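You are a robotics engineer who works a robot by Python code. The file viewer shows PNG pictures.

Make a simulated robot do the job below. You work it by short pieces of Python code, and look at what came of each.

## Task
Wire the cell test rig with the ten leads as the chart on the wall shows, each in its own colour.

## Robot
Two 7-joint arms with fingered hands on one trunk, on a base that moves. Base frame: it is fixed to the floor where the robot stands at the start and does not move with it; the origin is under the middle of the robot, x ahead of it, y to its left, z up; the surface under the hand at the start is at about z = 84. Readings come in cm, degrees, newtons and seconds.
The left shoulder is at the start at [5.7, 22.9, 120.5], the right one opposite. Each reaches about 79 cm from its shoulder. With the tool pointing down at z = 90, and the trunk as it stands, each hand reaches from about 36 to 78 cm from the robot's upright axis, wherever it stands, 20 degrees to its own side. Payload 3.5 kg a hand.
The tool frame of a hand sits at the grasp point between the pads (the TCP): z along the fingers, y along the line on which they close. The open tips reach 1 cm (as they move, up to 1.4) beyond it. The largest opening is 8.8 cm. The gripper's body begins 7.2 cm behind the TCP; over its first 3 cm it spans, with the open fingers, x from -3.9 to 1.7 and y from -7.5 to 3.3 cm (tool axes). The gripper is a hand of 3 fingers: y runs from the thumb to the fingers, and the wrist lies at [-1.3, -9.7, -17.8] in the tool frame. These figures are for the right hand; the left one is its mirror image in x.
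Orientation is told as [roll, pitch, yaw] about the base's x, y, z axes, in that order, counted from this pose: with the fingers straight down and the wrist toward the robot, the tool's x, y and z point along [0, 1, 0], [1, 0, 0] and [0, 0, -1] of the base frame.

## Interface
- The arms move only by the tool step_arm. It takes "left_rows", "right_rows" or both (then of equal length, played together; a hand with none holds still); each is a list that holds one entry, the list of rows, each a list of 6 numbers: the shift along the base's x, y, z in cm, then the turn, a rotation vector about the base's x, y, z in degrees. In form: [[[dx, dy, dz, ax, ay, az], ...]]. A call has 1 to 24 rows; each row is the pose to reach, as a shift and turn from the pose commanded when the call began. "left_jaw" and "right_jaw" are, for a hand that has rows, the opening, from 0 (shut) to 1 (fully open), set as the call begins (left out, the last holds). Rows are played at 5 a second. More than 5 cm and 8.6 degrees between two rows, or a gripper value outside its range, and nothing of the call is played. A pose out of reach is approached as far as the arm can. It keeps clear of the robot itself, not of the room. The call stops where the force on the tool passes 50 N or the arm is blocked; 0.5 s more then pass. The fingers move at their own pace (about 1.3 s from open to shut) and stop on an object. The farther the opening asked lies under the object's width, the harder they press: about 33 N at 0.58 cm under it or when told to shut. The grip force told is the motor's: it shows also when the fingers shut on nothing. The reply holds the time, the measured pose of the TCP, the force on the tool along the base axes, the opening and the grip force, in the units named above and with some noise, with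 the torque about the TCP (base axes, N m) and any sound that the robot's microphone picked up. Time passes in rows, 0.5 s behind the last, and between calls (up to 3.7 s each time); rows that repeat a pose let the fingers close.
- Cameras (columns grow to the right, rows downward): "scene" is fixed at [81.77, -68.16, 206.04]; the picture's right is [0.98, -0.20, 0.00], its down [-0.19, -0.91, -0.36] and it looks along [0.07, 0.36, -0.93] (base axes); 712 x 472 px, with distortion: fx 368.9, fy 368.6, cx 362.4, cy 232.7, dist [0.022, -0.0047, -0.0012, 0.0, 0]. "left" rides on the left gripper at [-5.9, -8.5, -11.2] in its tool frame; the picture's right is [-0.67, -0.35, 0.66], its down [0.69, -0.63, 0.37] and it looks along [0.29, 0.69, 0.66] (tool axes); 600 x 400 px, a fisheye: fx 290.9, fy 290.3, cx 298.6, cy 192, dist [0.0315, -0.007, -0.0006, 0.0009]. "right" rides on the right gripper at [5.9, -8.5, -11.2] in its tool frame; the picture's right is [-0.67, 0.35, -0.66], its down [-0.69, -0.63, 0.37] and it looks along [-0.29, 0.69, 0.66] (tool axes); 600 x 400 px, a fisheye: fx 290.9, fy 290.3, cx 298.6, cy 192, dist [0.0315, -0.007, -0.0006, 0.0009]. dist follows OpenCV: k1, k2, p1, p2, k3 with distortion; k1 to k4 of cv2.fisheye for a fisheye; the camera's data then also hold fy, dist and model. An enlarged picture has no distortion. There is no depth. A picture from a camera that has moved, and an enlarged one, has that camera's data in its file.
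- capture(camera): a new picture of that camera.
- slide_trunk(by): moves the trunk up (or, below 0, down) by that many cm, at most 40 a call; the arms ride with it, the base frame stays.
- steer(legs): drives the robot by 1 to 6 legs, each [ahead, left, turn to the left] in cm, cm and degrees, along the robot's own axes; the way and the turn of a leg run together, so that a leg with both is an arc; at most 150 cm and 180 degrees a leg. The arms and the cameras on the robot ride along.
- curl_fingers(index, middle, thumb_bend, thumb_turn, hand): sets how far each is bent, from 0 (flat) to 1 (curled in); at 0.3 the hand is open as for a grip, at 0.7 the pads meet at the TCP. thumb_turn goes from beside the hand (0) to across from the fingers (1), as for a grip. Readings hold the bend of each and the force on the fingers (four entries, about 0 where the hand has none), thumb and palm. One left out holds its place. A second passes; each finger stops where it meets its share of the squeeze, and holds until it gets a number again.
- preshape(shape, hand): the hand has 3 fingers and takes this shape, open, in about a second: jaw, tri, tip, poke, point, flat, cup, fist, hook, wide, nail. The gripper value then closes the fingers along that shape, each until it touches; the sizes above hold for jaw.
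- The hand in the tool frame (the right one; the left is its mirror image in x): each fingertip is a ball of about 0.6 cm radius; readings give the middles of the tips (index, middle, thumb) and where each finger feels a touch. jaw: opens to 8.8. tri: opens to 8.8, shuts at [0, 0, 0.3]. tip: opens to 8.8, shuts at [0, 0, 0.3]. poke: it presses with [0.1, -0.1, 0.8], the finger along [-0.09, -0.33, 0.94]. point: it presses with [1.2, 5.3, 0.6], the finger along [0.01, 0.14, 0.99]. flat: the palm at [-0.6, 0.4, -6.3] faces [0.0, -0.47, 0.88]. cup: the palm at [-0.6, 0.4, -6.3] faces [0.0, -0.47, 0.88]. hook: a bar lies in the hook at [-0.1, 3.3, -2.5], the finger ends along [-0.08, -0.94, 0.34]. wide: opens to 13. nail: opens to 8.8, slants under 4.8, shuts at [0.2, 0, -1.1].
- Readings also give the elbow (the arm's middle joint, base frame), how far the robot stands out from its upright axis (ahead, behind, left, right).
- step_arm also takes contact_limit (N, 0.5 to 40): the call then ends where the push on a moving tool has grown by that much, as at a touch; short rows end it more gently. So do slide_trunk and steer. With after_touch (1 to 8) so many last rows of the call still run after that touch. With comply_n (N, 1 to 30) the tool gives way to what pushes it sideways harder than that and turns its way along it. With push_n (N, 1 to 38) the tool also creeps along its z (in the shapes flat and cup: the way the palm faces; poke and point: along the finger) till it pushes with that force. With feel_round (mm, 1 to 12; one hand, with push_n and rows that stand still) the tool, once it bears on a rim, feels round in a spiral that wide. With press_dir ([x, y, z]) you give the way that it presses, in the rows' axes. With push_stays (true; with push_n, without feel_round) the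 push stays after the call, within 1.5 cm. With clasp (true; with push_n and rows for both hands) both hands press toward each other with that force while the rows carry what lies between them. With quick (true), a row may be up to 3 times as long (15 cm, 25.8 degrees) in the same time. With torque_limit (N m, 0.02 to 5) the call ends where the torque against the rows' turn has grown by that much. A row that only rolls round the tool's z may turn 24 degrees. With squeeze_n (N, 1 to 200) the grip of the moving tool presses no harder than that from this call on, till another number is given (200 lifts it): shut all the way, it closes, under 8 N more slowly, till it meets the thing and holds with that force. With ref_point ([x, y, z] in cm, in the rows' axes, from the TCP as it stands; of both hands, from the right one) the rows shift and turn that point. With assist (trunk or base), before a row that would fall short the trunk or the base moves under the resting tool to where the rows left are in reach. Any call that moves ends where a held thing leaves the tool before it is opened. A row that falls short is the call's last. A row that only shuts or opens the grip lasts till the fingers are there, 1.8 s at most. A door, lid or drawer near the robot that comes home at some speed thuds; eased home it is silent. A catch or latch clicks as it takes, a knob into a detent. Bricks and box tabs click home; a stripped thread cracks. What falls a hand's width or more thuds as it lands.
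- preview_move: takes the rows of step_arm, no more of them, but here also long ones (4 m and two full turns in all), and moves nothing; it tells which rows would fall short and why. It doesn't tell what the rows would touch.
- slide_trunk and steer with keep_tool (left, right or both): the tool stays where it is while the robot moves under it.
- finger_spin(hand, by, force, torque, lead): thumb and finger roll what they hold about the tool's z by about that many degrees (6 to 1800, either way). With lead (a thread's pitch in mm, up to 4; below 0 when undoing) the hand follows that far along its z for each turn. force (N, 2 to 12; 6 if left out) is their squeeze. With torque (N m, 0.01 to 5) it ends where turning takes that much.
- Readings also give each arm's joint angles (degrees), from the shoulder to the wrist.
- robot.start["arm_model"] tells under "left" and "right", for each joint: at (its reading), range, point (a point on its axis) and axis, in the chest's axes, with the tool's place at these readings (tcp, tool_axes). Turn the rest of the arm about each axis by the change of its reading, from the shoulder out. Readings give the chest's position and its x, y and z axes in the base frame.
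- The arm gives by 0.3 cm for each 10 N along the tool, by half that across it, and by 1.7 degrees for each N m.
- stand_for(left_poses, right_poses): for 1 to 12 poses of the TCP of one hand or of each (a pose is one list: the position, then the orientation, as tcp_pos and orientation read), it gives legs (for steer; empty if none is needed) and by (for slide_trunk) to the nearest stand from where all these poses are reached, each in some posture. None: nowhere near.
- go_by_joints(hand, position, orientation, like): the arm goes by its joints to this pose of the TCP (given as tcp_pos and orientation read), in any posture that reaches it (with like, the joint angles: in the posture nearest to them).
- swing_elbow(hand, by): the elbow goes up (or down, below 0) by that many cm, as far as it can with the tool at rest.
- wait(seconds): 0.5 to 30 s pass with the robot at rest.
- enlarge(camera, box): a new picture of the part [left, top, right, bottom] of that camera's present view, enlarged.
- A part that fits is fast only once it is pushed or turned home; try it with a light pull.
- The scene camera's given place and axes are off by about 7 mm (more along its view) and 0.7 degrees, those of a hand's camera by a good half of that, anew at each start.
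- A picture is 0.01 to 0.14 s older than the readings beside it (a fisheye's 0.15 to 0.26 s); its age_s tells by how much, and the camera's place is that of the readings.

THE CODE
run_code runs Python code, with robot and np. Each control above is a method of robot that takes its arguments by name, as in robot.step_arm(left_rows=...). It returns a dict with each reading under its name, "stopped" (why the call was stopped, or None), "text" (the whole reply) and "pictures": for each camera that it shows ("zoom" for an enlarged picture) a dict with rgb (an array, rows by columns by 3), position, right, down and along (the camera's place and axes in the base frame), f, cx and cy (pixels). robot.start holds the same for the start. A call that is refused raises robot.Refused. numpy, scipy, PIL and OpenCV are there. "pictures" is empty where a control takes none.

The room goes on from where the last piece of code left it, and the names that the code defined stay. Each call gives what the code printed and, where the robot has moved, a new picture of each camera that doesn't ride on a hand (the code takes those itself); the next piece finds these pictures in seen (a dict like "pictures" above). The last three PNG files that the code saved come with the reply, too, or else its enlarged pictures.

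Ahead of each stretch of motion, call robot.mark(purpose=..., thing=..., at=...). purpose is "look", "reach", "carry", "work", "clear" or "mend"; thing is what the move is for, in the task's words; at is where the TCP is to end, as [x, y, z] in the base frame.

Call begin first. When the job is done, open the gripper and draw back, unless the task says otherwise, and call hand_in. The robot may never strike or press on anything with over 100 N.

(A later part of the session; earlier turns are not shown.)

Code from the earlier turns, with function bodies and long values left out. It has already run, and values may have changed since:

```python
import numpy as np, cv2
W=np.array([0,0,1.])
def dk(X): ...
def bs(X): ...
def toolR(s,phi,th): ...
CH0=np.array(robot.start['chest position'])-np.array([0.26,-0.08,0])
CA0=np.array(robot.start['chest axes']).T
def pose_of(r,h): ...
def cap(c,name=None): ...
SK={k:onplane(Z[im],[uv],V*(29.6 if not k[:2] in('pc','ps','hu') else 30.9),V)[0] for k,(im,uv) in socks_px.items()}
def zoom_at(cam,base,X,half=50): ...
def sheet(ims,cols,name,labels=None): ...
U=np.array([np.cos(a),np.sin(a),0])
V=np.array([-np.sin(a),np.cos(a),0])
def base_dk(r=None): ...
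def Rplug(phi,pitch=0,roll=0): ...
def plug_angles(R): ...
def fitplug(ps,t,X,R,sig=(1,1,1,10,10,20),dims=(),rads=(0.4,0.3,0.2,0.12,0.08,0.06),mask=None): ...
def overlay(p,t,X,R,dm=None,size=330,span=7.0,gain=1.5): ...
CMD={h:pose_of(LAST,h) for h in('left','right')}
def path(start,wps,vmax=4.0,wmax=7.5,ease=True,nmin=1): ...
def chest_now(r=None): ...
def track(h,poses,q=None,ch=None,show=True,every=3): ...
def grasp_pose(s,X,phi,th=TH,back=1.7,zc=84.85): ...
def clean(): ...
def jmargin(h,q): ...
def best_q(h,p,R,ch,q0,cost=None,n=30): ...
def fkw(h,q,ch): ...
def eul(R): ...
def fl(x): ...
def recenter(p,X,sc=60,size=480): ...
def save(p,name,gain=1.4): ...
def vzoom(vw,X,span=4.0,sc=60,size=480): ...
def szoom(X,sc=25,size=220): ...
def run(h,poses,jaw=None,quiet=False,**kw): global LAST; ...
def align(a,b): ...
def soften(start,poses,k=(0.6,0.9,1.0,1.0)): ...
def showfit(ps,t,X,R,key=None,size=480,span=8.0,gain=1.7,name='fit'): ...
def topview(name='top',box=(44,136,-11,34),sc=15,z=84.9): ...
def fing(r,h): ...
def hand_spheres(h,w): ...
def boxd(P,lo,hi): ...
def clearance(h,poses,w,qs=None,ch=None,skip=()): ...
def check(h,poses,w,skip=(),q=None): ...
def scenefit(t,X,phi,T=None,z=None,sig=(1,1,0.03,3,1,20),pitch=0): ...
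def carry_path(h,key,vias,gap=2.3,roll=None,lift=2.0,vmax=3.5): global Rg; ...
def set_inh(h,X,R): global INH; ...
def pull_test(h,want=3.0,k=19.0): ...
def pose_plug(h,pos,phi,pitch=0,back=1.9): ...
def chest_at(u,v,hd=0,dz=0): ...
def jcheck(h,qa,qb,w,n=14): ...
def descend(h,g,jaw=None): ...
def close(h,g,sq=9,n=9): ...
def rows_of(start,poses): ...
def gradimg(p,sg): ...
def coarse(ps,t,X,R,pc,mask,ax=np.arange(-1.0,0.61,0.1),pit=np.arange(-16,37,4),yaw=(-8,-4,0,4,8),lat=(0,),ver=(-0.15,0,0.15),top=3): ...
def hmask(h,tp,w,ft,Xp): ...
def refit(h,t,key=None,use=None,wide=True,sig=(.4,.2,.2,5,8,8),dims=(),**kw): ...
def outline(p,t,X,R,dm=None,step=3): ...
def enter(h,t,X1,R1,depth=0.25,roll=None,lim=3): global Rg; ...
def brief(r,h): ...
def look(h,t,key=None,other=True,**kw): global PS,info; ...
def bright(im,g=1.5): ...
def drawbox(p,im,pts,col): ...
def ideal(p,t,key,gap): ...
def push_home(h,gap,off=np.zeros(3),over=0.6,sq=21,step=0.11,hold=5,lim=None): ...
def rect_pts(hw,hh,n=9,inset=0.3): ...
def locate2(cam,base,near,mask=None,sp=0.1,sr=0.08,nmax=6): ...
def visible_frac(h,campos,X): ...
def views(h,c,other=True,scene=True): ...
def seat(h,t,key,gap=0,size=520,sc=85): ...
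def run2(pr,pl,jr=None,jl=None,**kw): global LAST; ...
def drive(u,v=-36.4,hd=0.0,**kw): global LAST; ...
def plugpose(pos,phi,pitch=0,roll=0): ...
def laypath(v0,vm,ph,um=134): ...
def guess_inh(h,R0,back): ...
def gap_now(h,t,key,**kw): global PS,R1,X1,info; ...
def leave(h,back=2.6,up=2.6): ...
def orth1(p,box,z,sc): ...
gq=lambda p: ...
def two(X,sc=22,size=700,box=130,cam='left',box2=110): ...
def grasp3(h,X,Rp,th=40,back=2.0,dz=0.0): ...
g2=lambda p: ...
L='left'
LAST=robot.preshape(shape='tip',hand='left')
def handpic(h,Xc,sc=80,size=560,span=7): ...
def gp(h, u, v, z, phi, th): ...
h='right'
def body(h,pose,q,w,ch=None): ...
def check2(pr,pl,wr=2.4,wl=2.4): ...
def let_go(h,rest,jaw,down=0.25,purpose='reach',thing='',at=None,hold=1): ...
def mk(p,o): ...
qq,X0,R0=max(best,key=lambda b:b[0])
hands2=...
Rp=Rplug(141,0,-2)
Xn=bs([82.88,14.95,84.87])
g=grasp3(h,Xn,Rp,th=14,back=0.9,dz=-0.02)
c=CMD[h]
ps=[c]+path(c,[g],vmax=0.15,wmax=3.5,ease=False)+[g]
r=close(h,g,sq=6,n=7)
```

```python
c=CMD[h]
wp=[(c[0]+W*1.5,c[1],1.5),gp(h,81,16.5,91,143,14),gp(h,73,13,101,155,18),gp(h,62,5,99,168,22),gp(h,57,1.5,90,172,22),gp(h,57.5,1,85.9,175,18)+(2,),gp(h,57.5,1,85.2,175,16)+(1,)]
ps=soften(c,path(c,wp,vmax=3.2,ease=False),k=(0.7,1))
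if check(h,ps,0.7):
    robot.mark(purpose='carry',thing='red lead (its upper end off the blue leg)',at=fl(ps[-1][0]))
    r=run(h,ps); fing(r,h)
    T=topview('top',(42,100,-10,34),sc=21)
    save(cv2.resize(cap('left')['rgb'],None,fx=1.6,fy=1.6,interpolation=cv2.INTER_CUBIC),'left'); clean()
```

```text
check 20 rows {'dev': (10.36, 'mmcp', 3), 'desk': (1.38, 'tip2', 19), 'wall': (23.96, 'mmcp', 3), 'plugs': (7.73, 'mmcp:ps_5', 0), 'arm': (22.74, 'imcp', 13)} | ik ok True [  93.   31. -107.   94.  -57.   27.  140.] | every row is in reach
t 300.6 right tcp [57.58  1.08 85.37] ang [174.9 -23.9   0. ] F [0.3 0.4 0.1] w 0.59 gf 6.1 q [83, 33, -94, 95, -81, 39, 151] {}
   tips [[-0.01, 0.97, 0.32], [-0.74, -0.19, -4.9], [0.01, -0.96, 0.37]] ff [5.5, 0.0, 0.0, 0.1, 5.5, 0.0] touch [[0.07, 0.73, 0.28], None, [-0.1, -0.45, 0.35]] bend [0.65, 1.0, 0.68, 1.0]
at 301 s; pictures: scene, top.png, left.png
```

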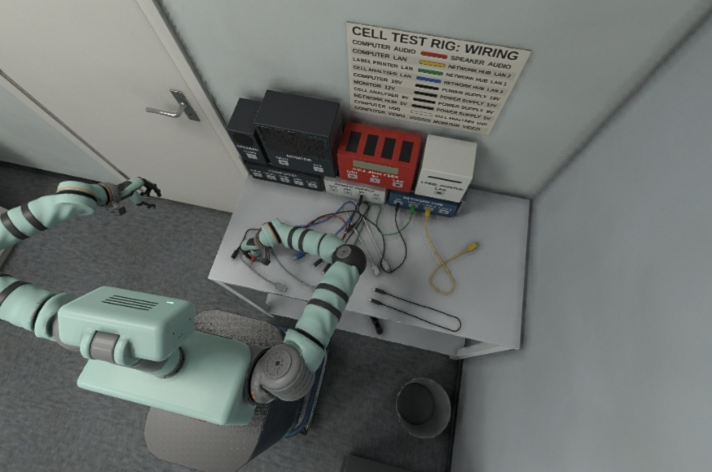

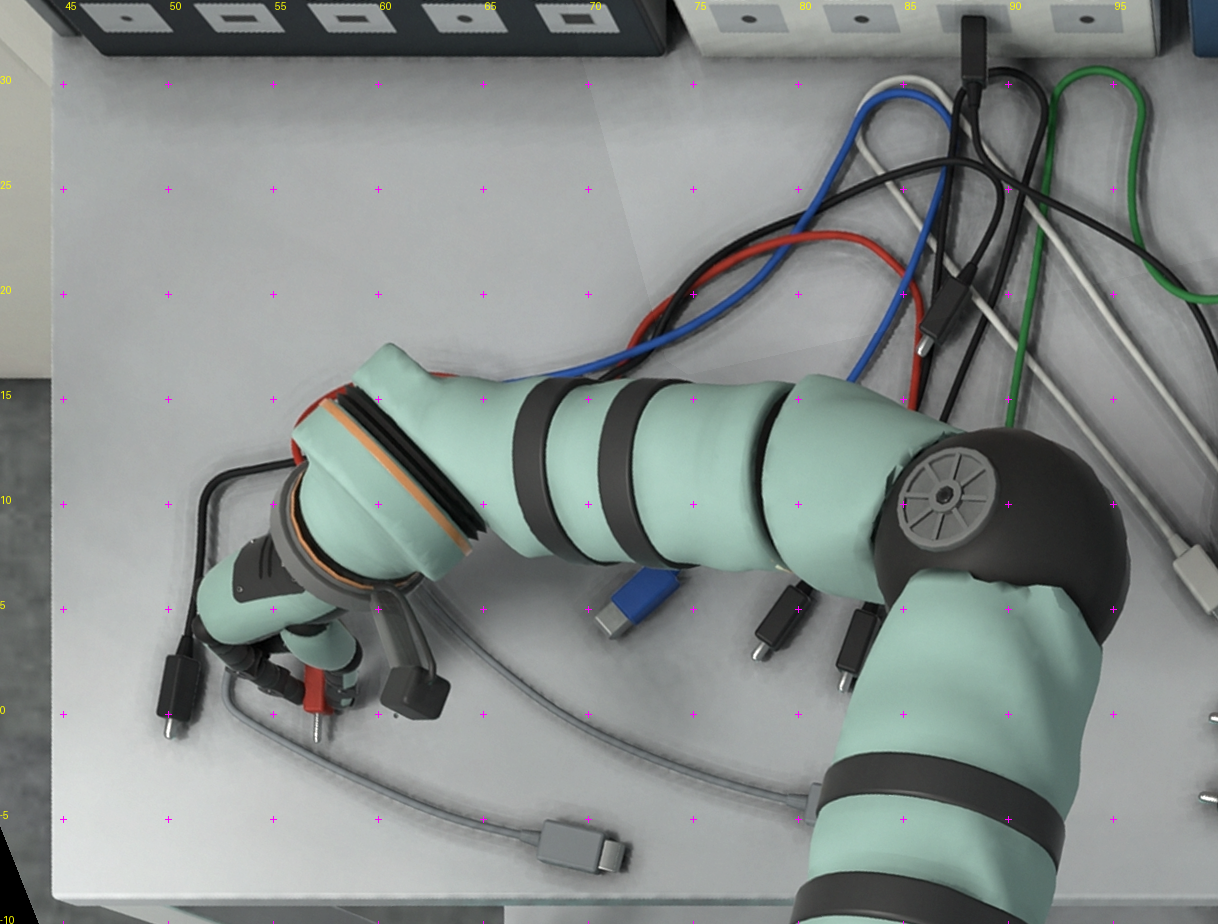

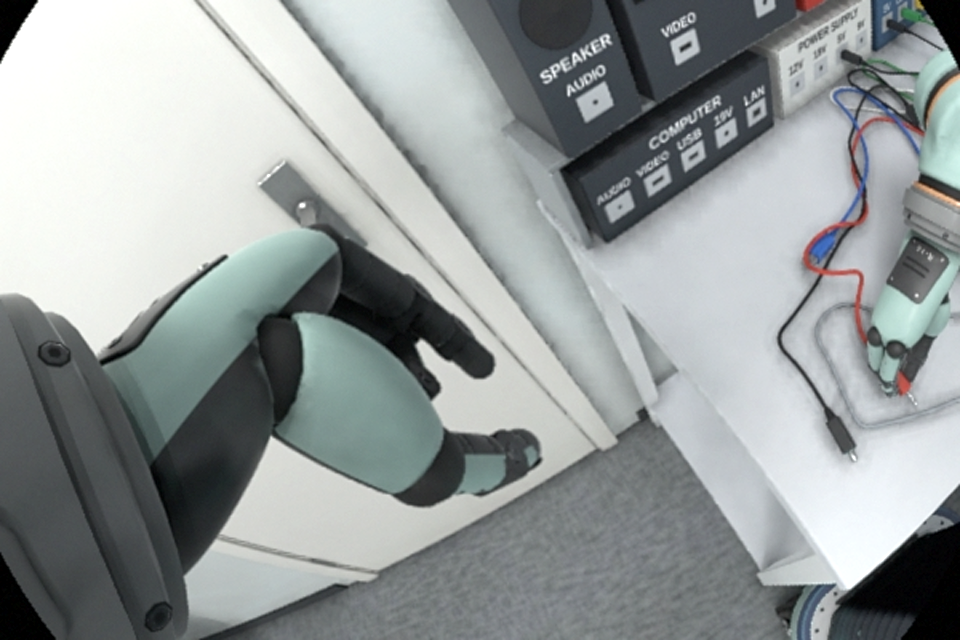

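```python
c=CMD[h]
wp=[gp(h,57.3,0,87,175,16),gp(h,56,-4,87,172,16),gp(h,54.5,-7,86.8,170,16),gp(h,55.2,-4.5,86,172,16),gp(h,55.3,-4.2,85.25,172,16)+(1,)]
ps=soften(c,path(c,wp,vmax=2.0,ease=False),k=(0.7,1))
if check(h,ps,0.7):
    robot.mark(purpose='mend',thing='red lead (draw its slack off the blue plug)',at=fl(ps[-1][0]))
    r=run(h,ps); fing(r,h)
    bl=cap('left'); X=bs([62,10,85]); save(recenter(zoom_at('left',bl,X,150),X,26,800),'left'); clean()
```

```text
check 9 rows {'dev': (21.07, 'wrist', 0), 'desk': (1.43, 'tip2', 8), 'wall': (34.67, 'wrist', 0), 'plugs': (27.17, 'fore:ps_5', 0), 'arm': (24.5, 'palm1', 4)} | ik ok True [ 106.   24. -121.  104.  -27.    5.  136.] | every row is in reach
t 303.0 right tcp [55.29 -4.16 85.55] ang [172.1 -23.9  -0.1] F [-0.4  0.1  0.4] w 0.58 gf 6.0 q [105, 25, -119, 104, -49, 6, 157] {}
   tips [[-0.01, 0.97, 0.32], [-0.74, -0.19, -4.9], [0.01, -0.96, 0.37]] ff [5.4, 0.1, 0.0, 0.0, 5.4, 0.0] touch [[0.11, 0.79, 0.27], None, [0.01, -0.44, 0.27]] bend [0.66, 1.0, 0.68, 1.0]
at 303 s; pictures: scene, left.png
```

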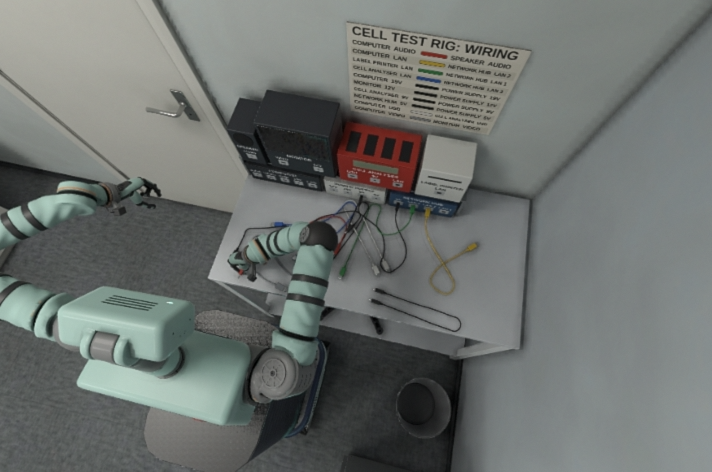

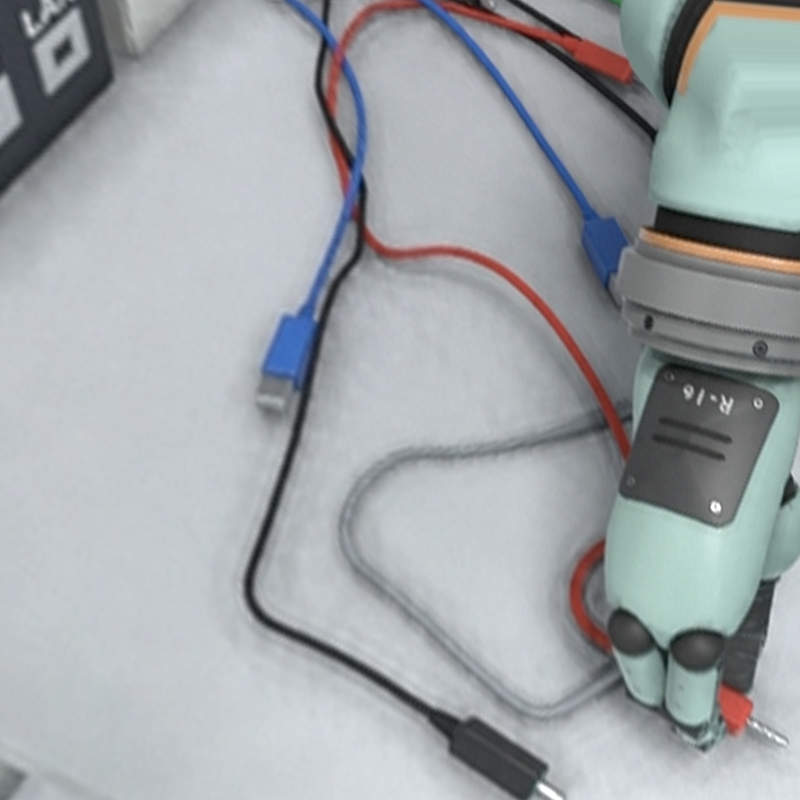

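```python
t='dc'; Xc=bs([87.2,19.1,85.2]); qs=szoom(Xc,60,600); bl=cap('left'); vl=locate2('left',bl,SK['ps_19']); ql=vzoom(vl,Xc,span=10,sc=60,size=600); best=[]
for ro in(-25,0,25):
    Xf,Rf,dm,qq=fitplug([qs,ql],t,bs([86.45,17.8,85.2]),Rplug(147,-3,ro),sig=(1,1,1,15,15,15))
    print(ro,dk(Xf),plug_angles(Rf).round(1),round(qq,2)); best.append((qq,Xf,Rf))
qq,XK,RK=max(best,key=lambda b:b[0]); showfit([qs,ql],t,XK,RK,size=600)
ch=chest_now(); MIR=np.array([1,1,1,1,-1,-1,-1])
B4=np.array([70,50,-85,80,-60,75,110.]); B1=np.array([99,29,-124,70,-142,82,-19.])
for th in(-30,-15,0):
    g_=gp(L,87.2,19,85.3,147,th); q_,ok=best_q(L,*g_,ch,B4*MIR); print('left',th,ok,q_.round(0),dk(fkw(L,q_,ch)[2])[[3,5]].round(0).tolist())
for ph,th in((133,40),(133,32),(140,40)):
    g_=gp(h,73.5,6.8,84.93,ph,th); q_,ok=best_q(h,*g_,ch,B4); print('right',ph,th,ok,q_.round(0),dk(fkw(h,q_,ch)[2])[[3,5]].round(0).tolist())
```

```text
-25 [86.38 17.73 85.52] [149.5  -0.6 -43.9] 0.4
0 [86.31 17.8  85.29] [148.   -4.2   3.1] 0.55
25 [86.31 17.8  85.29] [148.   -4.1   4.1] 0.54
left -30 False [ 74. -11. -51.  30. 101. -57. -84.] [[53.0, -6.0, 106.0], [73.0, 13.0, 100.0]]
left -15 False [ 86. -15. -83.  10. 151. -65. -86.] [[57.0, -7.0, 110.0], [73.0, 15.0, 102.0]]
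left 0 False [ 84. -18. -57.   7. 127. -85. -69.] [[58.0, -8.0, 110.0], [74.0, 14.0, 101.0]]
right 133 40 True [  77.   59. -104.   94.  -20.   27.  125.] [[105.0, -7.0, 116.0], [89.0, 8.0, 98.0]]
right 133 32 True [  85.   59. -112.  100.  -18.   16.  128.] [[104.0, -6.0, 119.0], [88.0, 7.0, 100.0]]
right 140 40 True [  75.   57. -100.   89.  -30.   37.  125.] [[105.0, -7.0, 115.0], [89.0, 10.0, 98.0]]
at 303 s; pictures: fit.png
```

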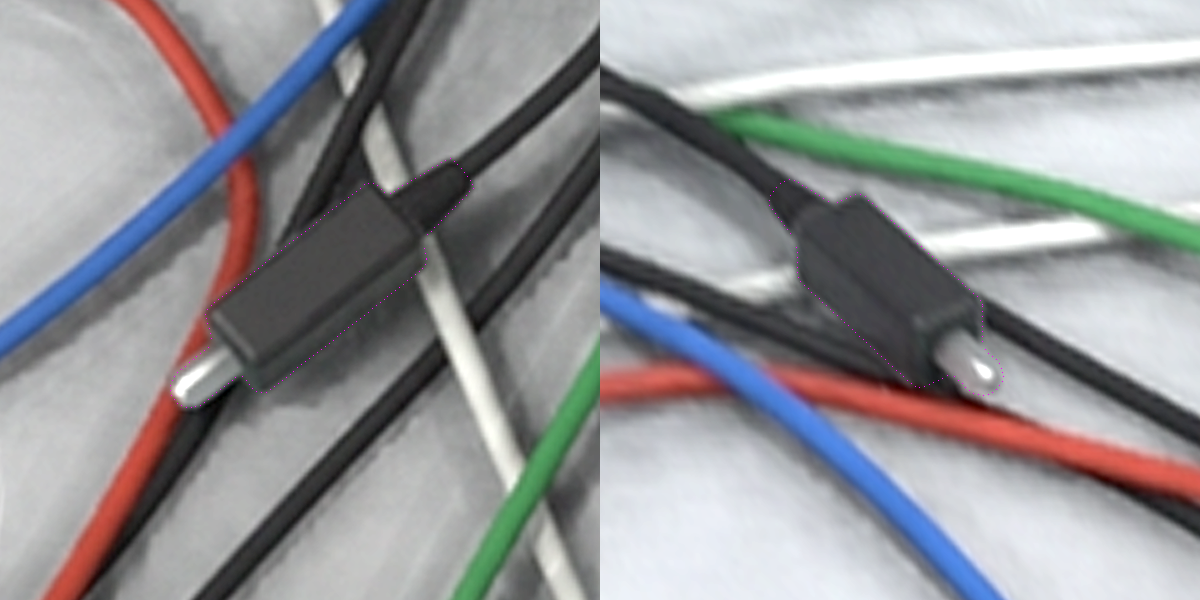

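```python
B3p=np.array([85,66,-119,92,-59,-14,-140.]); B3i=np.array([99,29,-126,70,86,-81,-152.])
def tq(nm,h,pose,ch,q0):
    q_,ok=best_q(h,*pose,ch,q0); print('  ',nm,ok,q_.round(0),'marg',jmargin(h,q_).min().round(0),dk(fkw(h,q_,ch)[2])[[3,5]].round(0).tolist()); return q_
for ub in(72,76,79):
    ch=chest_at(ub,-36.2); print(ub)
    tq('L K1b',L,gp(L,87.2,19,85.3,148,-25),ch,B4*MIR)
    tq('L r_a',L,gp(L,84.1,11.3,84.95,165,36),ch,B4*MIR)
    tq('L audio',L,pose_plug(L,(49.5,31.4,88.2),0),ch,B1*MIR)
    tq('R b2',h,gp(h,73.5,6.8,84.93,133,40),ch,B4)
    tq('R ca_lan',h,pose_plug(h,(100.7,31.4,100.77),0),ch,B1)
    tq('R b1',h,gp(h,63,15.3,85.1,98,40),ch,B3p)
    tq('R hub3',h,pose_plug(h,(118.3,31.4,88.2),0),ch,B3i)
```

```text
72
   L K1b True [ 79.   1. -62.  34. 121. -64. -83.] marg 24.0 [[57.0, -3.0, 108.0], [76.0, 19.0, 102.0]]
   L r_a False [  80.    2.  -77.   30.  158. -102.  -26.] marg 6.0 [[57.0, -3.0, 108.0], [74.0, 19.0, 99.0]]
   L audio True [  46.    0.   -3.   70.  -10. -100.  147.] marg 23.0 [[51.0, -10.0, 95.0], [59.0, 17.0, 101.0]]
   R b2 True [  86.   47. -111.   96.   -1.   14.  124.] marg 36.0 [[108.0, -2.0, 117.0], [89.0, 8.0, 98.0]]
   R ca_lan True [ 112.   48. -122.   85. -141.   84.  -31.] marg 23.0 [[106.0, -3.0, 129.0], [91.0, 17.0, 114.0]]
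   R b1 True [ 106.   18. -133.   87.  -10.  -30. -150.] marg 14.0 [[92.0, 0.0, 122.0], [77.0, 7.0, 98.0]]
   R hub3 True [  95.   54. -133.   69.   66.  -53. -169.] marg 3.0 [[111.0, -4.0, 121.0], [109.0, 17.0, 101.0]]
76
   L K1b True [ 74.  10. -60.  47. 117. -65. -78.] marg 33.0 [[56.0, -2.0, 107.0], [76.0, 19.0, 102.0]]
   L r_a False [  79.    5.  -75.   30.  158. -106.  -26.] marg 6.0 [[60.0, -2.0, 108.0], [75.0, 20.0, 99.0]]
   L audio True [ 44.   4.  -1.  73.  -8. -98. 143.] marg 27.0 [[53.0, -10.0, 95.0], [59.0, 17.0, 101.0]]
   R b2 True [  89.   41. -112.   93.    7.   11.  121.] marg 35.0 [[109.0, -1.0, 117.0], [89.0, 8.0, 98.0]]
   R ca_lan True [ 112.   43. -121.   83. -139.   87.  -30.] marg 25.0 [[107.0, -2.0, 129.0], [91.0, 17.0, 114.0]]
   R b1 True [ 107.   11. -133.   81.   -5.  -28. -150.] marg 14.0 [[92.0, -0.0, 121.0], [77.0, 7.0, 98.0]]
   R hub3 True [  94.   53. -128.   73.   67.  -61. -166.] marg 6.0 [[114.0, -3.0, 121.0], [109.0, 17.0, 101.0]]
79
   L K1b True [ 71.  15. -58.  54. 115. -67. -76.] marg 38.0 [[56.0, -2.0, 106.0], [76.0, 19.0, 102.0]]
   L r_a False [  78.    7.  -73.   30.  158. -110.  -26.] marg 6.0 [[62.0, -2.0, 108.0], [76.0, 21.0, 99.0]]
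   L audio True [ 43.   7.   0.  74.  -6. -96. 140.] marg 30.0 [[54.0, -11.0, 95.0], [59.0, 17.0, 101.0]]
   R b2 True [  90.   36. -112.   91.   13.    9.  120.] marg 35.0 [[109.0, -0.0, 117.0], [89.0, 8.0, 98.0]]
   R ca_lan True [ 113.   39. -120.   81. -138.   90.  -31.] marg 26.0 [[108.0, -1.0, 128.0], [91.0, 17.0, 114.0]]
   R b1 True [ 108.    6. -133.   76.   -1.  -26. -151.] marg 14.0 [[92.0, -1.0, 121.0], [77.0, 7.0, 98.0]]
   R hub3 True [  94.   51. -125.   74.   68.  -66. -163.] marg 9.0 [[116.0, -3.0, 121.0], [109.0, 17.0, 101.0]]
at 303 s; pictures: none, as the robot has not moved
```

```python
def pl(p): return [float(x) for x in p[0]]+eul(p[1])
for th in(30,36):
    o=robot.stand_for(left_poses=[pl(gp(L,84.1,11.3,84.95,165,th)),pl(gp(L,87.2,19,85.3,148,-25)),pl(pose_plug(L,(49.5,31.4,88.2),0))])
    print(th,o['text'][:400] if isinstance(o,dict) else o)
print(CH0,CA0,LAST['trunk travel left (down, up)'],base_dk())
for dz in(0,-5,-10):
  for ub in(76,80):
    ch=chest_at(ub,-36.2,0,dz); print(ub,dz)
    for th in(30,35): tq('L r_a %d'%th,L,gp(L,84.1,11.3,84.95,165,th),ch,B4*MIR)
```

```text
30 legs: [[0.0, -22.5, 0.0]]
by: -20.0
36 legs: [[0.0, -22.5, 0.0]]
by: -20.0
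[  0.61  -0.09 117.4 ] [[ 0.99  0.    0.11]
 [ 0.    1.   -0.  ]
 [-0.11  0.    0.99]] [-25.6, 19.9] (62.59867177128292, -36.09169284573927, -0.480000000000004)
76 0
   L r_a 30 False [  81.    5.  -78.   30.  158. -100.  -32.] marg 6.0 [[60.0, -2.0, 109.0], [76.0, 20.0, 100.0]]
   L r_a 35 False [  79.    5.  -75.   30.  158. -105.  -27.] marg 6.0 [[60.0, -2.0, 108.0], [76.0, 20.0, 99.0]]
80 0
   L r_a 30 False [  80.    7.  -75.   28.  159. -105.  -33.] marg 5.0 [[63.0, -2.0, 109.0], [77.0, 22.0, 100.0]]
   L r_a 35 False [  78.    8.  -73.   30.  159. -109.  -27.] marg 5.0 [[62.0, -2.0, 108.0], [76.0, 21.0, 99.0]]
76 -5
   L r_a 30 False [  85.    5.  -72.   30.  159. -106.  -26.] marg 5.0 [[60.0, -2.0, 106.0], [76.0, 22.0, 100.0]]
   L r_a 35 False [  83.    5.  -69.   30.  158. -112.  -20.] marg 6.0 [[60.0, -2.0, 105.0], [76.0, 21.0, 99.0]]
80 -5
   L r_a 30 True [  82.   -1.  -30.   16.  127. -125.  -22.] marg 14.0 [[66.0, -2.0, 106.0], [77.0, 24.0, 100.0]]
   L r_a 35 False [  82.    8.  -66.   30.  159. -116.  -20.] marg 5.0 [[62.0, -1.0, 105.0], [77.0, 23.0, 99.0]]
76 -10
   L r_a 30 False [  93.   -4.  -62.    7.  161. -122.  -24.] marg 3.0 [[66.0, -3.0, 105.0], [77.0, 23.0, 100.0]]
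   L r_a 35 False [  86.    6.  -62.   30.  159. -118.  -13.] marg 5.0 [[61.0, -1.0, 102.0], [77.0, 22.0, 99.0]]
80 -10
   L r_a 30 False [  92.   -2.  -54.    5.  157. -129.  -23.] marg 3.0 [[69.0, -2.0, 105.0], [78.0, 24.0, 100.0]]
   L r_a 35 False [  90.    1.  -56.   11.  161. -130.  -17.] marg 3.0 [[67.0, -2.0, 104.0], [78.0, 25.0, 99.0]]
at 303 s; pictures: scene
```

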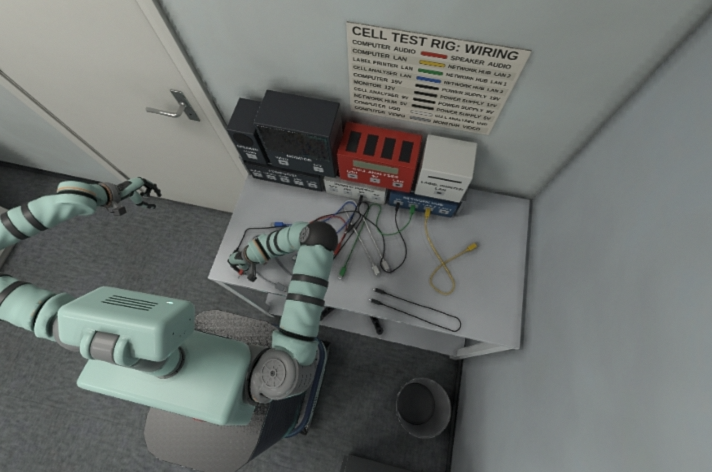

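```python
r=let_go(h,[(bs([66,-1,95]),toolR(1,168,25)),(bs([78,-2,99]),toolR(1,160,35))],2.35,down=0.25,purpose='clear',thing='red lead')
robot.mark(purpose='reach',thing='black lead (short end) and blue plug',at=fl(bs([87.2,19,85.4])))
r=drive(77,-36.2)
def sync():
    rs=[LAST]
    for hh in('left','right'): CMD[hh]=pose_of(LAST,hh)
sync()
T=topview('top',(42,110,-10,34),sc=18)
```

```text
check 12 rows {'dev': (20.78, 'wrist', 7), 'desk': (1.18, 'tip2', 0), 'wall': (34.38, 'wrist', 7), 'plugs': (25.71, 'flange:ps_5', 8), 'arm': (23.06, 'palm1', 2)} | ik ok True [ 100.   77. -110.  115.  -37.   52.  121.] | every row is in reach
t 307.4 right tcp [78.19 -2.1  98.98] ang [159.8  -5.1  -0.1] F [0.5 0.8 0. ] w 2.16 gf 0.1 q [99, 77, -109, 116, -39, 52, 122] {}
base [ 77.36 -36.66  -0.18] None None None {'left': np.float64(0.59), 'right': np.float64(0.53)}
at 309 s; pictures: scene, top.png
```

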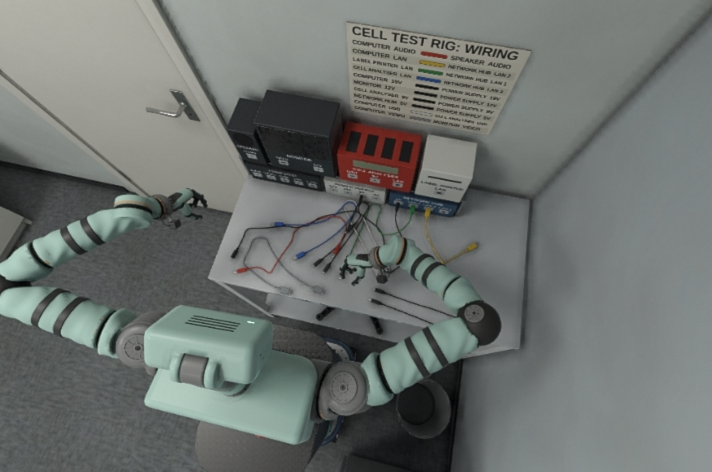

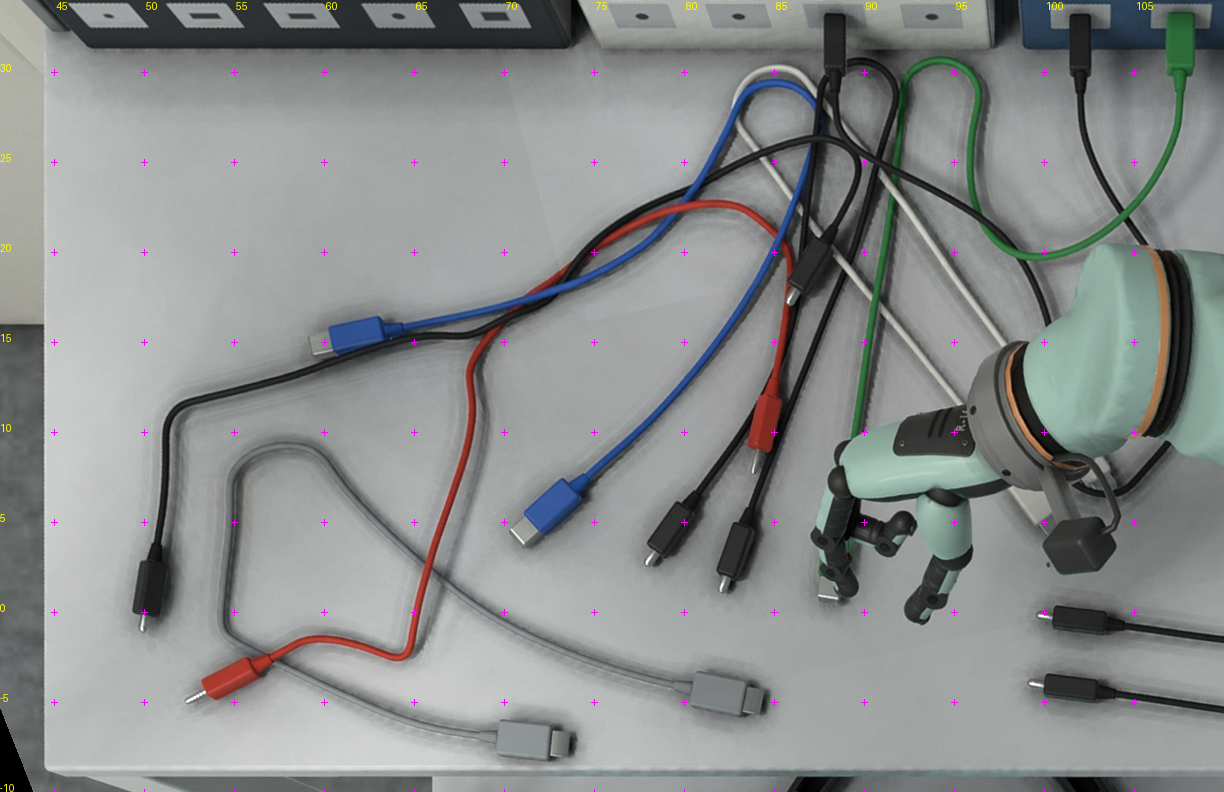

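```python
XB2,RB2,p1=scenefit('lan',bs([71.5,5.3,0]),133)
XRA,RRA,p2=scenefit('aud',bs([84.0,9.4,0]),168,z=85.0,sig=(1,1,0.3,20,8,20))
gl=gp(L,*dk(XK-RK[:,0]*1.7)[:2],dk(XK-RK[:,0]*1.7)[2]+0.03,148,-25)
wp=[(bs([62,10,105]),toolR(-1,-130,5)),(bs([77,16,97]),toolR(-1,-185,-15)),(gl[0]+W*4,gl[1]),(gl[0]+W*1.8,gl[1],1.5),(gl[0]+W*0.4,gl[1],1.5)]
psl=path(CMD[L],wp,ease=True)+[(gl[0]+W*0.1,gl[1]),gl,gl]
ok=check(L,psl,2.0); tr=track(L,psl,every=4)
sheet([overlay(p1,'lan',XB2,RB2),overlay(p2,'aud',XRA,RRA)],2,'fit'); clean()
```

```text
scene fit [71.62  4.86 84.82] [132.3  -0.1  -1.2] 0.78
  scene fit [84.27  8.98 85.01] [169.8  -4.5  24.1] 0.4
  check 25 rows {'dev': (7.7, 'wrist', 18), 'desk': (1.48, 'idip', 24), 'wall': (21.3, 'wrist', 18), 'plugs': (6.12, 'ttip:ps_5', 18), 'arm': (12.5, 'palm1', 16)} | ik ok True [ 69.   7. -48.  45. 108. -72. -79.] | every row is in reach
0 True [ 115.  106. -104.  131.  102.  -55.   69.] elb [ 26. -26. 130.] wr [ 43.  -3. 127.]
4 True [103.  85. -93. 123. 101. -48.  49.] elb [ 29. -15. 129.] wr [ 51.   2. 124.]
8 True [ 93.  67. -84. 112. 103. -47.  20.] elb [ 34.  -8. 125.] wr [ 58.   7. 120.]
12 True [ 85.  50. -76.  96. 110. -52. -15.] elb [ 40.  -3. 119.] wr [ 64.  12. 116.]
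16 True [ 77.  22. -64.  64. 116. -63. -57.] elb [ 52.  -1. 111.] wr [ 74.  17. 109.]
20 True [ 71.   9. -53.  46. 113. -70. -78.] elb [ 57.  -3. 107.] wr [ 76.  19. 103.]
24 True [ 69.   7. -48.  45. 108. -72. -79.] elb [ 58.  -4. 106.] wr [ 76.  19. 102.]
at 309 s; pictures: scene, fit.png
```

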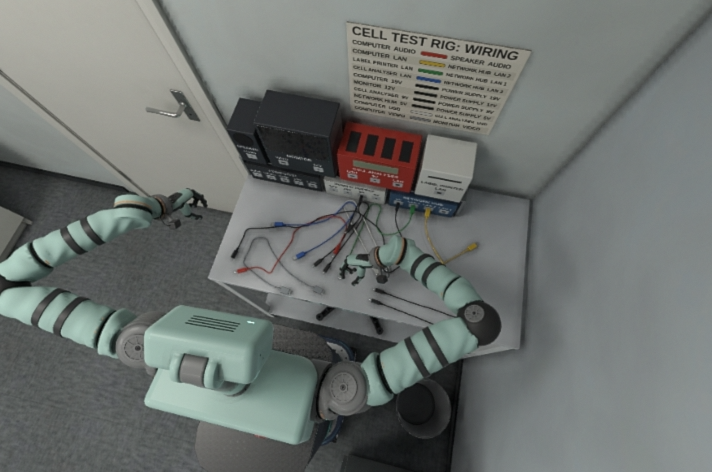

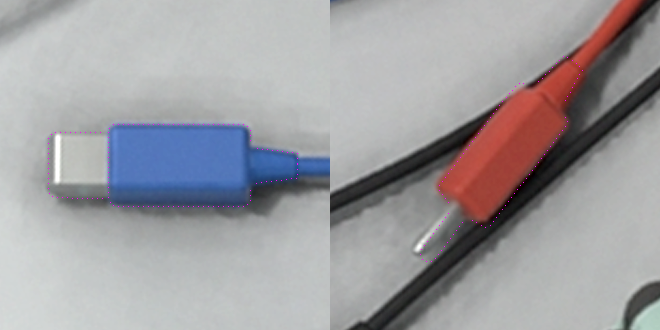

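```python
robot.mark(purpose='reach',thing='black lead (short end lying over the blue leg)',at=fl(gl[0]))
r=run(L,psl,jaw=1.9); fing(r,L); print('bias',dk(pose_of(LAST,L)[0]-CMD[L][0]))
handpic(L,XK-RK[:,0]*1.7)
```

```text
t 312.4 left tcp [74.11 15.09 98.53] ang [-173.6  -51.5    2.6] F [-0.   0.1 -0.2] w 1.96 gf 0.1 q [95, 51, -90, 97, 116, -40, -20] {}
t 315.6 left tcp [86.81 19.28 85.47] ang [148.9 -64.8   0.7] F [0.6 0.2 0.5] w 1.96 gf 0.0 q [77, 13, -72, 47, 130, -59, -84] {}
   tips [[0.02, 1.52, 0.25], [0.76, -0.31, -3.91], [0.08, -1.55, 0.34]] ff [0.0, 0.1, 0.0, 0.1, 0.0, 0.0] touch None bend [0.61, 0.93, 0.62, 1.0]
bias [-0.33  0.14 -0.22]
at 316 s; pictures: scene, fit.png
```

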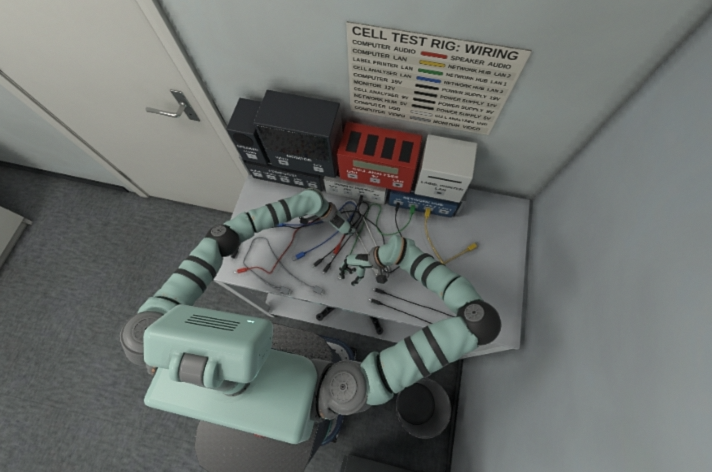

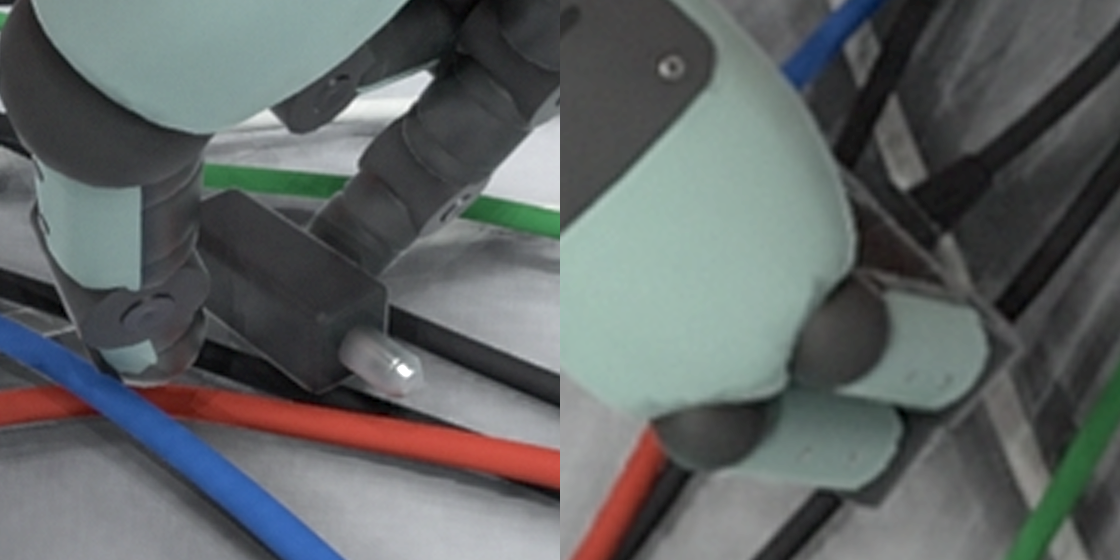

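```python
def unbias(h,f=1.0):
    b=pose_of(LAST,h)[0]-CMD[h][0]; CMD[h]=(CMD[h][0]+f*b,CMD[h][1]); return dk(b)
unbias(L,0.8)
r=close(L,gl,sq=7,n=7)
hold=gp(L,75,21,96,135,-15)
psl=soften(CMD[L],path(CMD[L],[(gl[0]+W*2,gl[1],1.5),gp(L,84,18.5,93,145,-22),hold],vmax=3,ease=False),k=(0.7,1))
g=grasp_pose(1,XB2,plug_angles(RB2)[0],th=46,back=2.1,zc=84.95)
ps=[CMD[h]]*4+path(CMD[h],[(g[0]+W*7+U*5-V*2,g[1]),(g[0]+W*2.2,g[1]),(g[0]+W*0.5,g[1],1.5)],ease=True)+[(g[0]+W*0.12,g[1]),g,g]
check(L,psl,0.8); check2(ps,psl,2.4,0.8); tr=track(h,ps,every=4); print(clearance(h,ps,2.4)['desk'])
```

```text
t 317.4 left tcp [87.18 19.22 85.7 ] ang [148.9 -64.8   0.7] F [-0.2  0.8 -0.4] w 0.96 gf 6.9 q [77, 13, -72, 47, 130, -59, -84] {}
   tips [[-0.1, 1.05, 0.21], [0.64, -0.36, -4.47], [-0.02, -0.94, 0.22]] ff [6.3, 0.0, 0.0, 0.0, 6.5, 0.1] touch [[-0.04, 0.68, 0.39], None, [-0.07, -0.48, 0.17]] bend [0.66, 0.97, 0.67, 1.0]
  check 8 rows {'dev': (1.16, 'wrist', 7), 'desk': (2.65, 'idip', 0), 'wall': (14.76, 'wrist', 7), 'plugs': (6.36, 'tip2:ps_5', 0), 'arm': (12.69, 'palm1', 2)} | ik ok True [  80.   19.  -44.   40.  135. -111.  -72.] | every row is in reach
  check2 16 rows; arms apart 7.3 at 9 ik True True
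0 True [  97.   77. -108.  115.  -40.   52.  122.] elb [124. -12. 127.] wr [105.   5. 113.]
4 True [  93.   75. -103.  114.  -41.   49.  128.] elb [124. -11. 125.] wr [104.   6. 112.]
8 True [  87.   54. -105.  105.  -14.   15.  142.] elb [116.  -4. 120.] wr [ 95.   6. 104.]
12 True [  82.   39. -106.   89.   -1.   15.  128.] elb [110.  -2. 115.] wr [90.  8. 97.]
15 True [  83.   38. -107.   89.    4.   15.  122.] elb [110.  -2. 114.] wr [90.  8. 97.]
(0.79, 'tip2', 15)
at 317 s; pictures: scene
```

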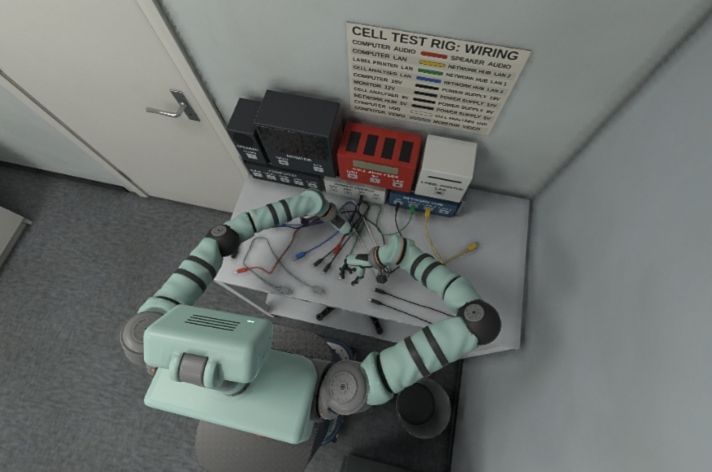

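```python
hold=gp(L,75,20.5,97,150,-25)
psl=soften(CMD[L],path(CMD[L],[(gl[0]+W*2,gl[1],1.5),gp(L,84,18.5,93,148,-25),hold],vmax=3,ease=False),k=(0.7,1))
ps=[CMD[h]]*3+path(CMD[h],[(g[0]+W*7+U*5-V*2,g[1]),(g[0]+W*2.2,g[1])],ease=True); ps+=[ps[-1]]
if check(L,psl,0.8) and check2(ps,psl,2.4,0.8)>4:
    robot.mark(purpose='reach',thing='blue lead (free plug), black end held up',at=fl(g[0]))
    r=run2(ps,psl,jr=2.35); print('bias',unbias(h,0.8))
    T=topview('top',(55,105,-10,34),sc=20)
    handpic(h,XB2-RB2[:,0]*2.0,sc=50,span=9)
```

```text
check 9 rows {'dev': (6.85, 'wrist', 8), 'desk': (2.48, 'idip', 0), 'wall': (20.45, 'wrist', 8), 'plugs': (6.34, 'ttip:ps_5', 1), 'arm': (12.63, 'imcp', 3)} | ik ok True [ 71.  33. -49.  71. 123. -82. -64.] | every row is in reach
  check2 12 rows; arms apart 7.4 at 9 ik True True
t 320.8 right tcp [73.03  6.32 87.48] ang [132.5   6.   -0. ] F [ 0.5 -0.4  0.4] w 2.16 gf 0.0 q [83, 42, -103, 93, -18, 14, 145] {}
t 320.8 left tcp [75.12 20.41 97.26] ang [150.1 -64.8   0.5] F [-0.7  0.7 -0.7] w 1.03 gf 7.3 q [82, 40, -70, 72, 137, -66, -74] {}
bias [-0.3  -0.09  0.14]
at 321 s; pictures: scene, top.png, fit.png
```

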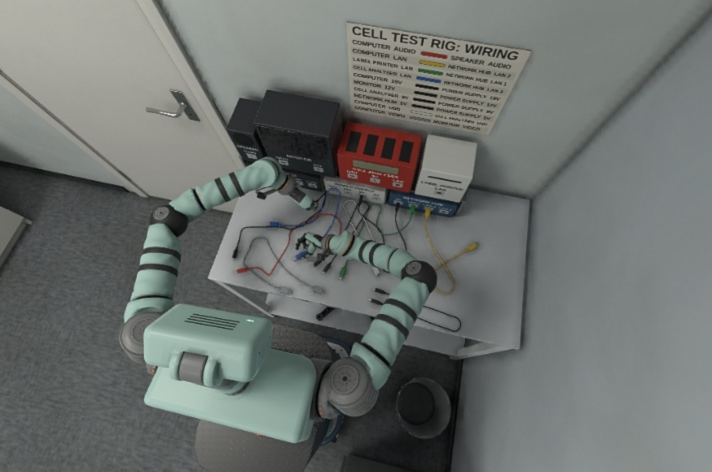

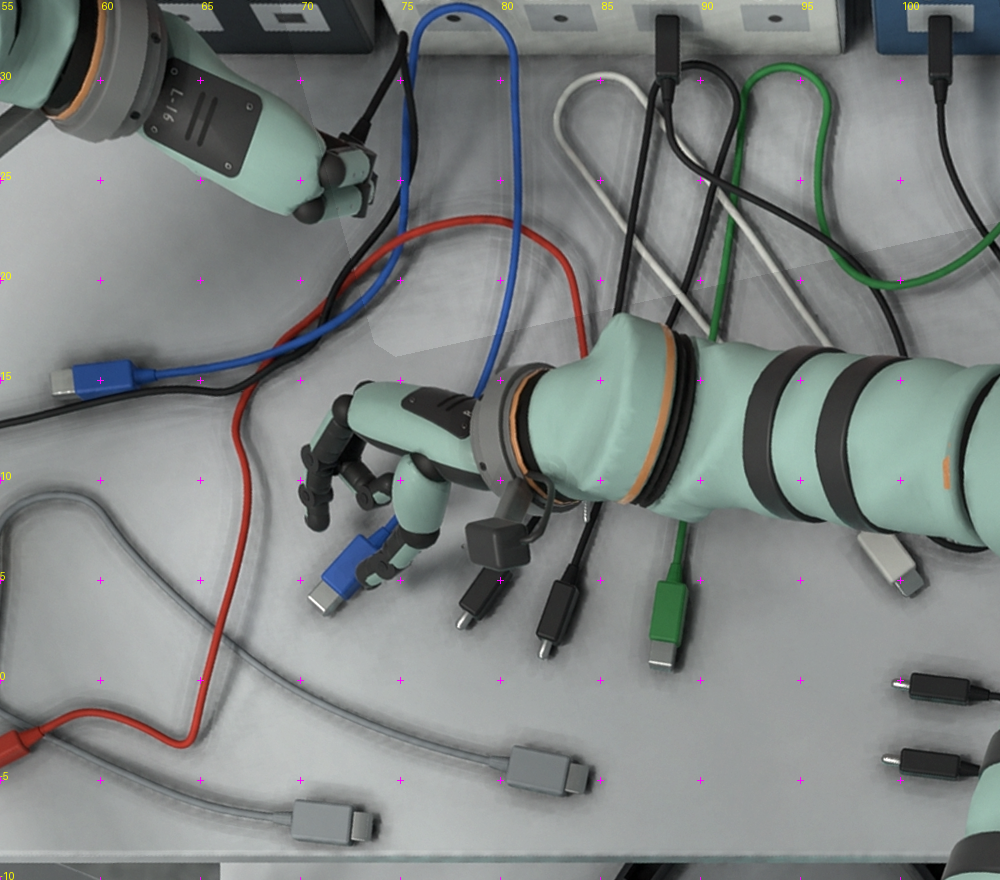

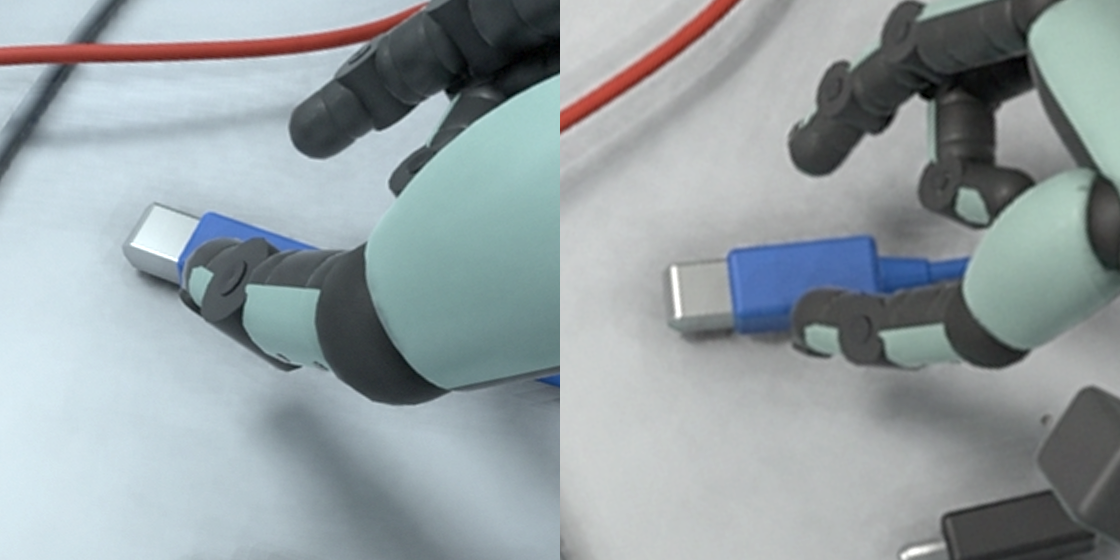

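```python
def refit_desk(h,t,X,R,extra=(),sig=(1,1,0.03,3,1,20)):
    tp=pose_of(LAST,h); ft=np.array(LAST[h+'_fingertips']); mk=hmask(h,tp,LAST[h+'_gripper_width'],ft,X-W*3)
    p1=szoom(X-R[:,0]); X,R,dm,q=fitplug([p1],t,X,R,sig=sig,mask=mk); print('  scene fit',dk(X),plug_angles(R).round(1),round(q,2)); return X,R,p1
t='lan'; XB2,RB2,p1=refit_desk(h,t,XB2,RB2)
g=grasp_pose(1,XB2,plug_angles(RB2)[0],th=46,back=2.1,zc=84.97)
robot.mark(purpose='reach',thing='blue lead (free plug)',at=fl(g[0]))
r=descend(h,g); print('bias',unbias(h,0.7))
r=close(h,g,sq=10,n=8)
INH=guess_inh(h,RB2,2.1); X1,R1=look(h,t,None,other=False,pit=(-4,0,4),top=2)
```

```text
scene fit [71.7   4.66 84.82] [137.2  -0.2  -1.1] 0.84
t 322.3 right tcp [73.34  6.4  85.09] ang [137.4   6.2   0.1] F [ 1.1 -0.3  0.2] w 2.16 gf 0.0 q [79, 39, -101, 86, -21, 23, 138] {}
bias [ 0.07  0.04 -0.07]
t 324.8 right tcp [73.35  6.4  85.07] ang [137.4   6.    0.1] F [-0.4  0.1  0.6] w 0.85 gf 10.2 q [79, 38, -101, 86, -20, 22, 138] {}
   tips [[0.16, 1.05, 0.41], [-0.74, -0.14, -4.89], [0.02, -1.26, 0.15]] ff [9.9, 0.0, 0.1, 0.0, 9.8, 0.1] touch [[0.18, 0.61, 0.37], None, [-0.08, -0.77, 0.32]] bend [0.65, 1.0, 0.66, 1.0]
  cams {'right': (93, 1.0, np.float64(0.09))}
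  cand 0.64 [71.79  4.56 84.58] [141.8  -4.5  -0.7] q 0.6 pinch [-2.08  0.13  0.29] 
  cand 0.63 [71.85  4.52 84.71] [144.5  -0.1   0.7] q 0.62 pinch [-2.04  0.15  0.32]
at 325 s; pictures: scene, fit.png
```

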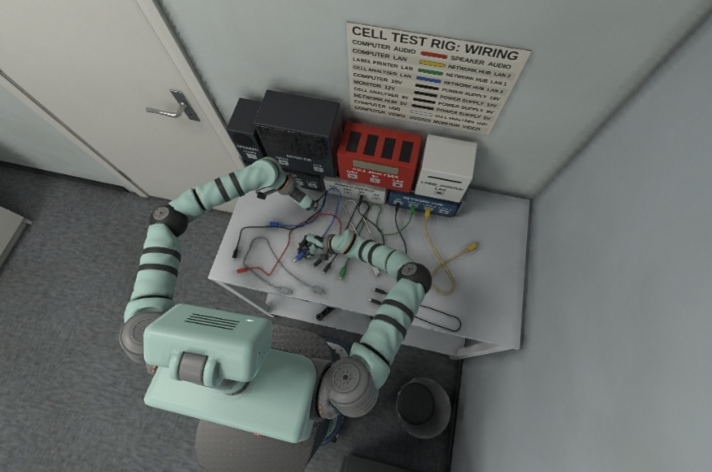

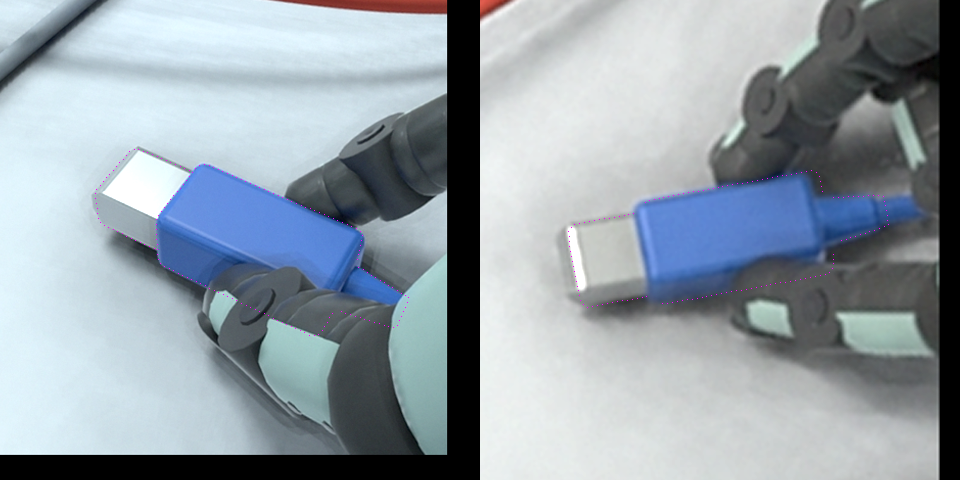

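```python
INH=guess_inh(h,Rplug(139,0,0),2.08); key='ca_lan'
ps=carry_path(h,key,[((80,2,92),172),((93,2,97),220),((101,8,100),280),((101.5,18,101),338)],gap=2.6,roll=0)
ok=check(h,ps,1.0); tr=track(h,ps,every=4)
```

```text
check 37 rows {'dev': (4.09, 'ttip', 35), 'desk': (0.81, 'tip2', 0), 'wall': (17.69, 'ttip', 35), 'plugs': (11.37, 'itip:hub_5', 35), 'arm': (5.59, 'palm2', 5)} | ik ok True [ 116.   41. -128.   92. -142.   88.  -14.] | every row is in reach
0 True [  80.   38. -102.   86.  -18.   23.  135.] elb [110.  -2. 113.] wr [90. 10. 97.]
4 True [  87.   39. -107.   85.  -12.   33.  127.] elb [109.  -1. 117.] wr [ 90.  12. 100.]
8 True [  91.   40. -107.   75.  -34.   75.  106.] elb [109.  -1. 119.] wr [ 92.  17. 104.]
12 True [  94.   37. -105.   66.  -60.  114.   76.] elb [107.  -1. 120.] wr [ 92.  20. 107.]
16 True [ 101.   33. -114.   66.  -83.  137.   41.] elb [104.  -0. 123.] wr [ 89.  20. 110.]
20 True [ 111.   29. -125.   73.  -96.  139.   15.] elb [101.  -1. 127.] wr [ 85.  17. 111.]
24 True [ 118.   29. -127.   87. -107.  128.    7.] elb [100.  -2. 130.] wr [ 83.  13. 112.]
28 True [ 122.   33. -129.  100. -121.  114.    2.] elb [102.  -3. 133.] wr [ 84.   8. 113.]
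32 True [ 120.   39. -131.   99. -138.   95.   -8.] elb [105.  -3. 132.] wr [ 89.  10. 112.]
36 True [ 116.   41. -128.   92. -142.   88.  -14.] elb [106.  -2. 131.] wr [ 91.  13. 112.]
at 325 s; pictures: scene
```

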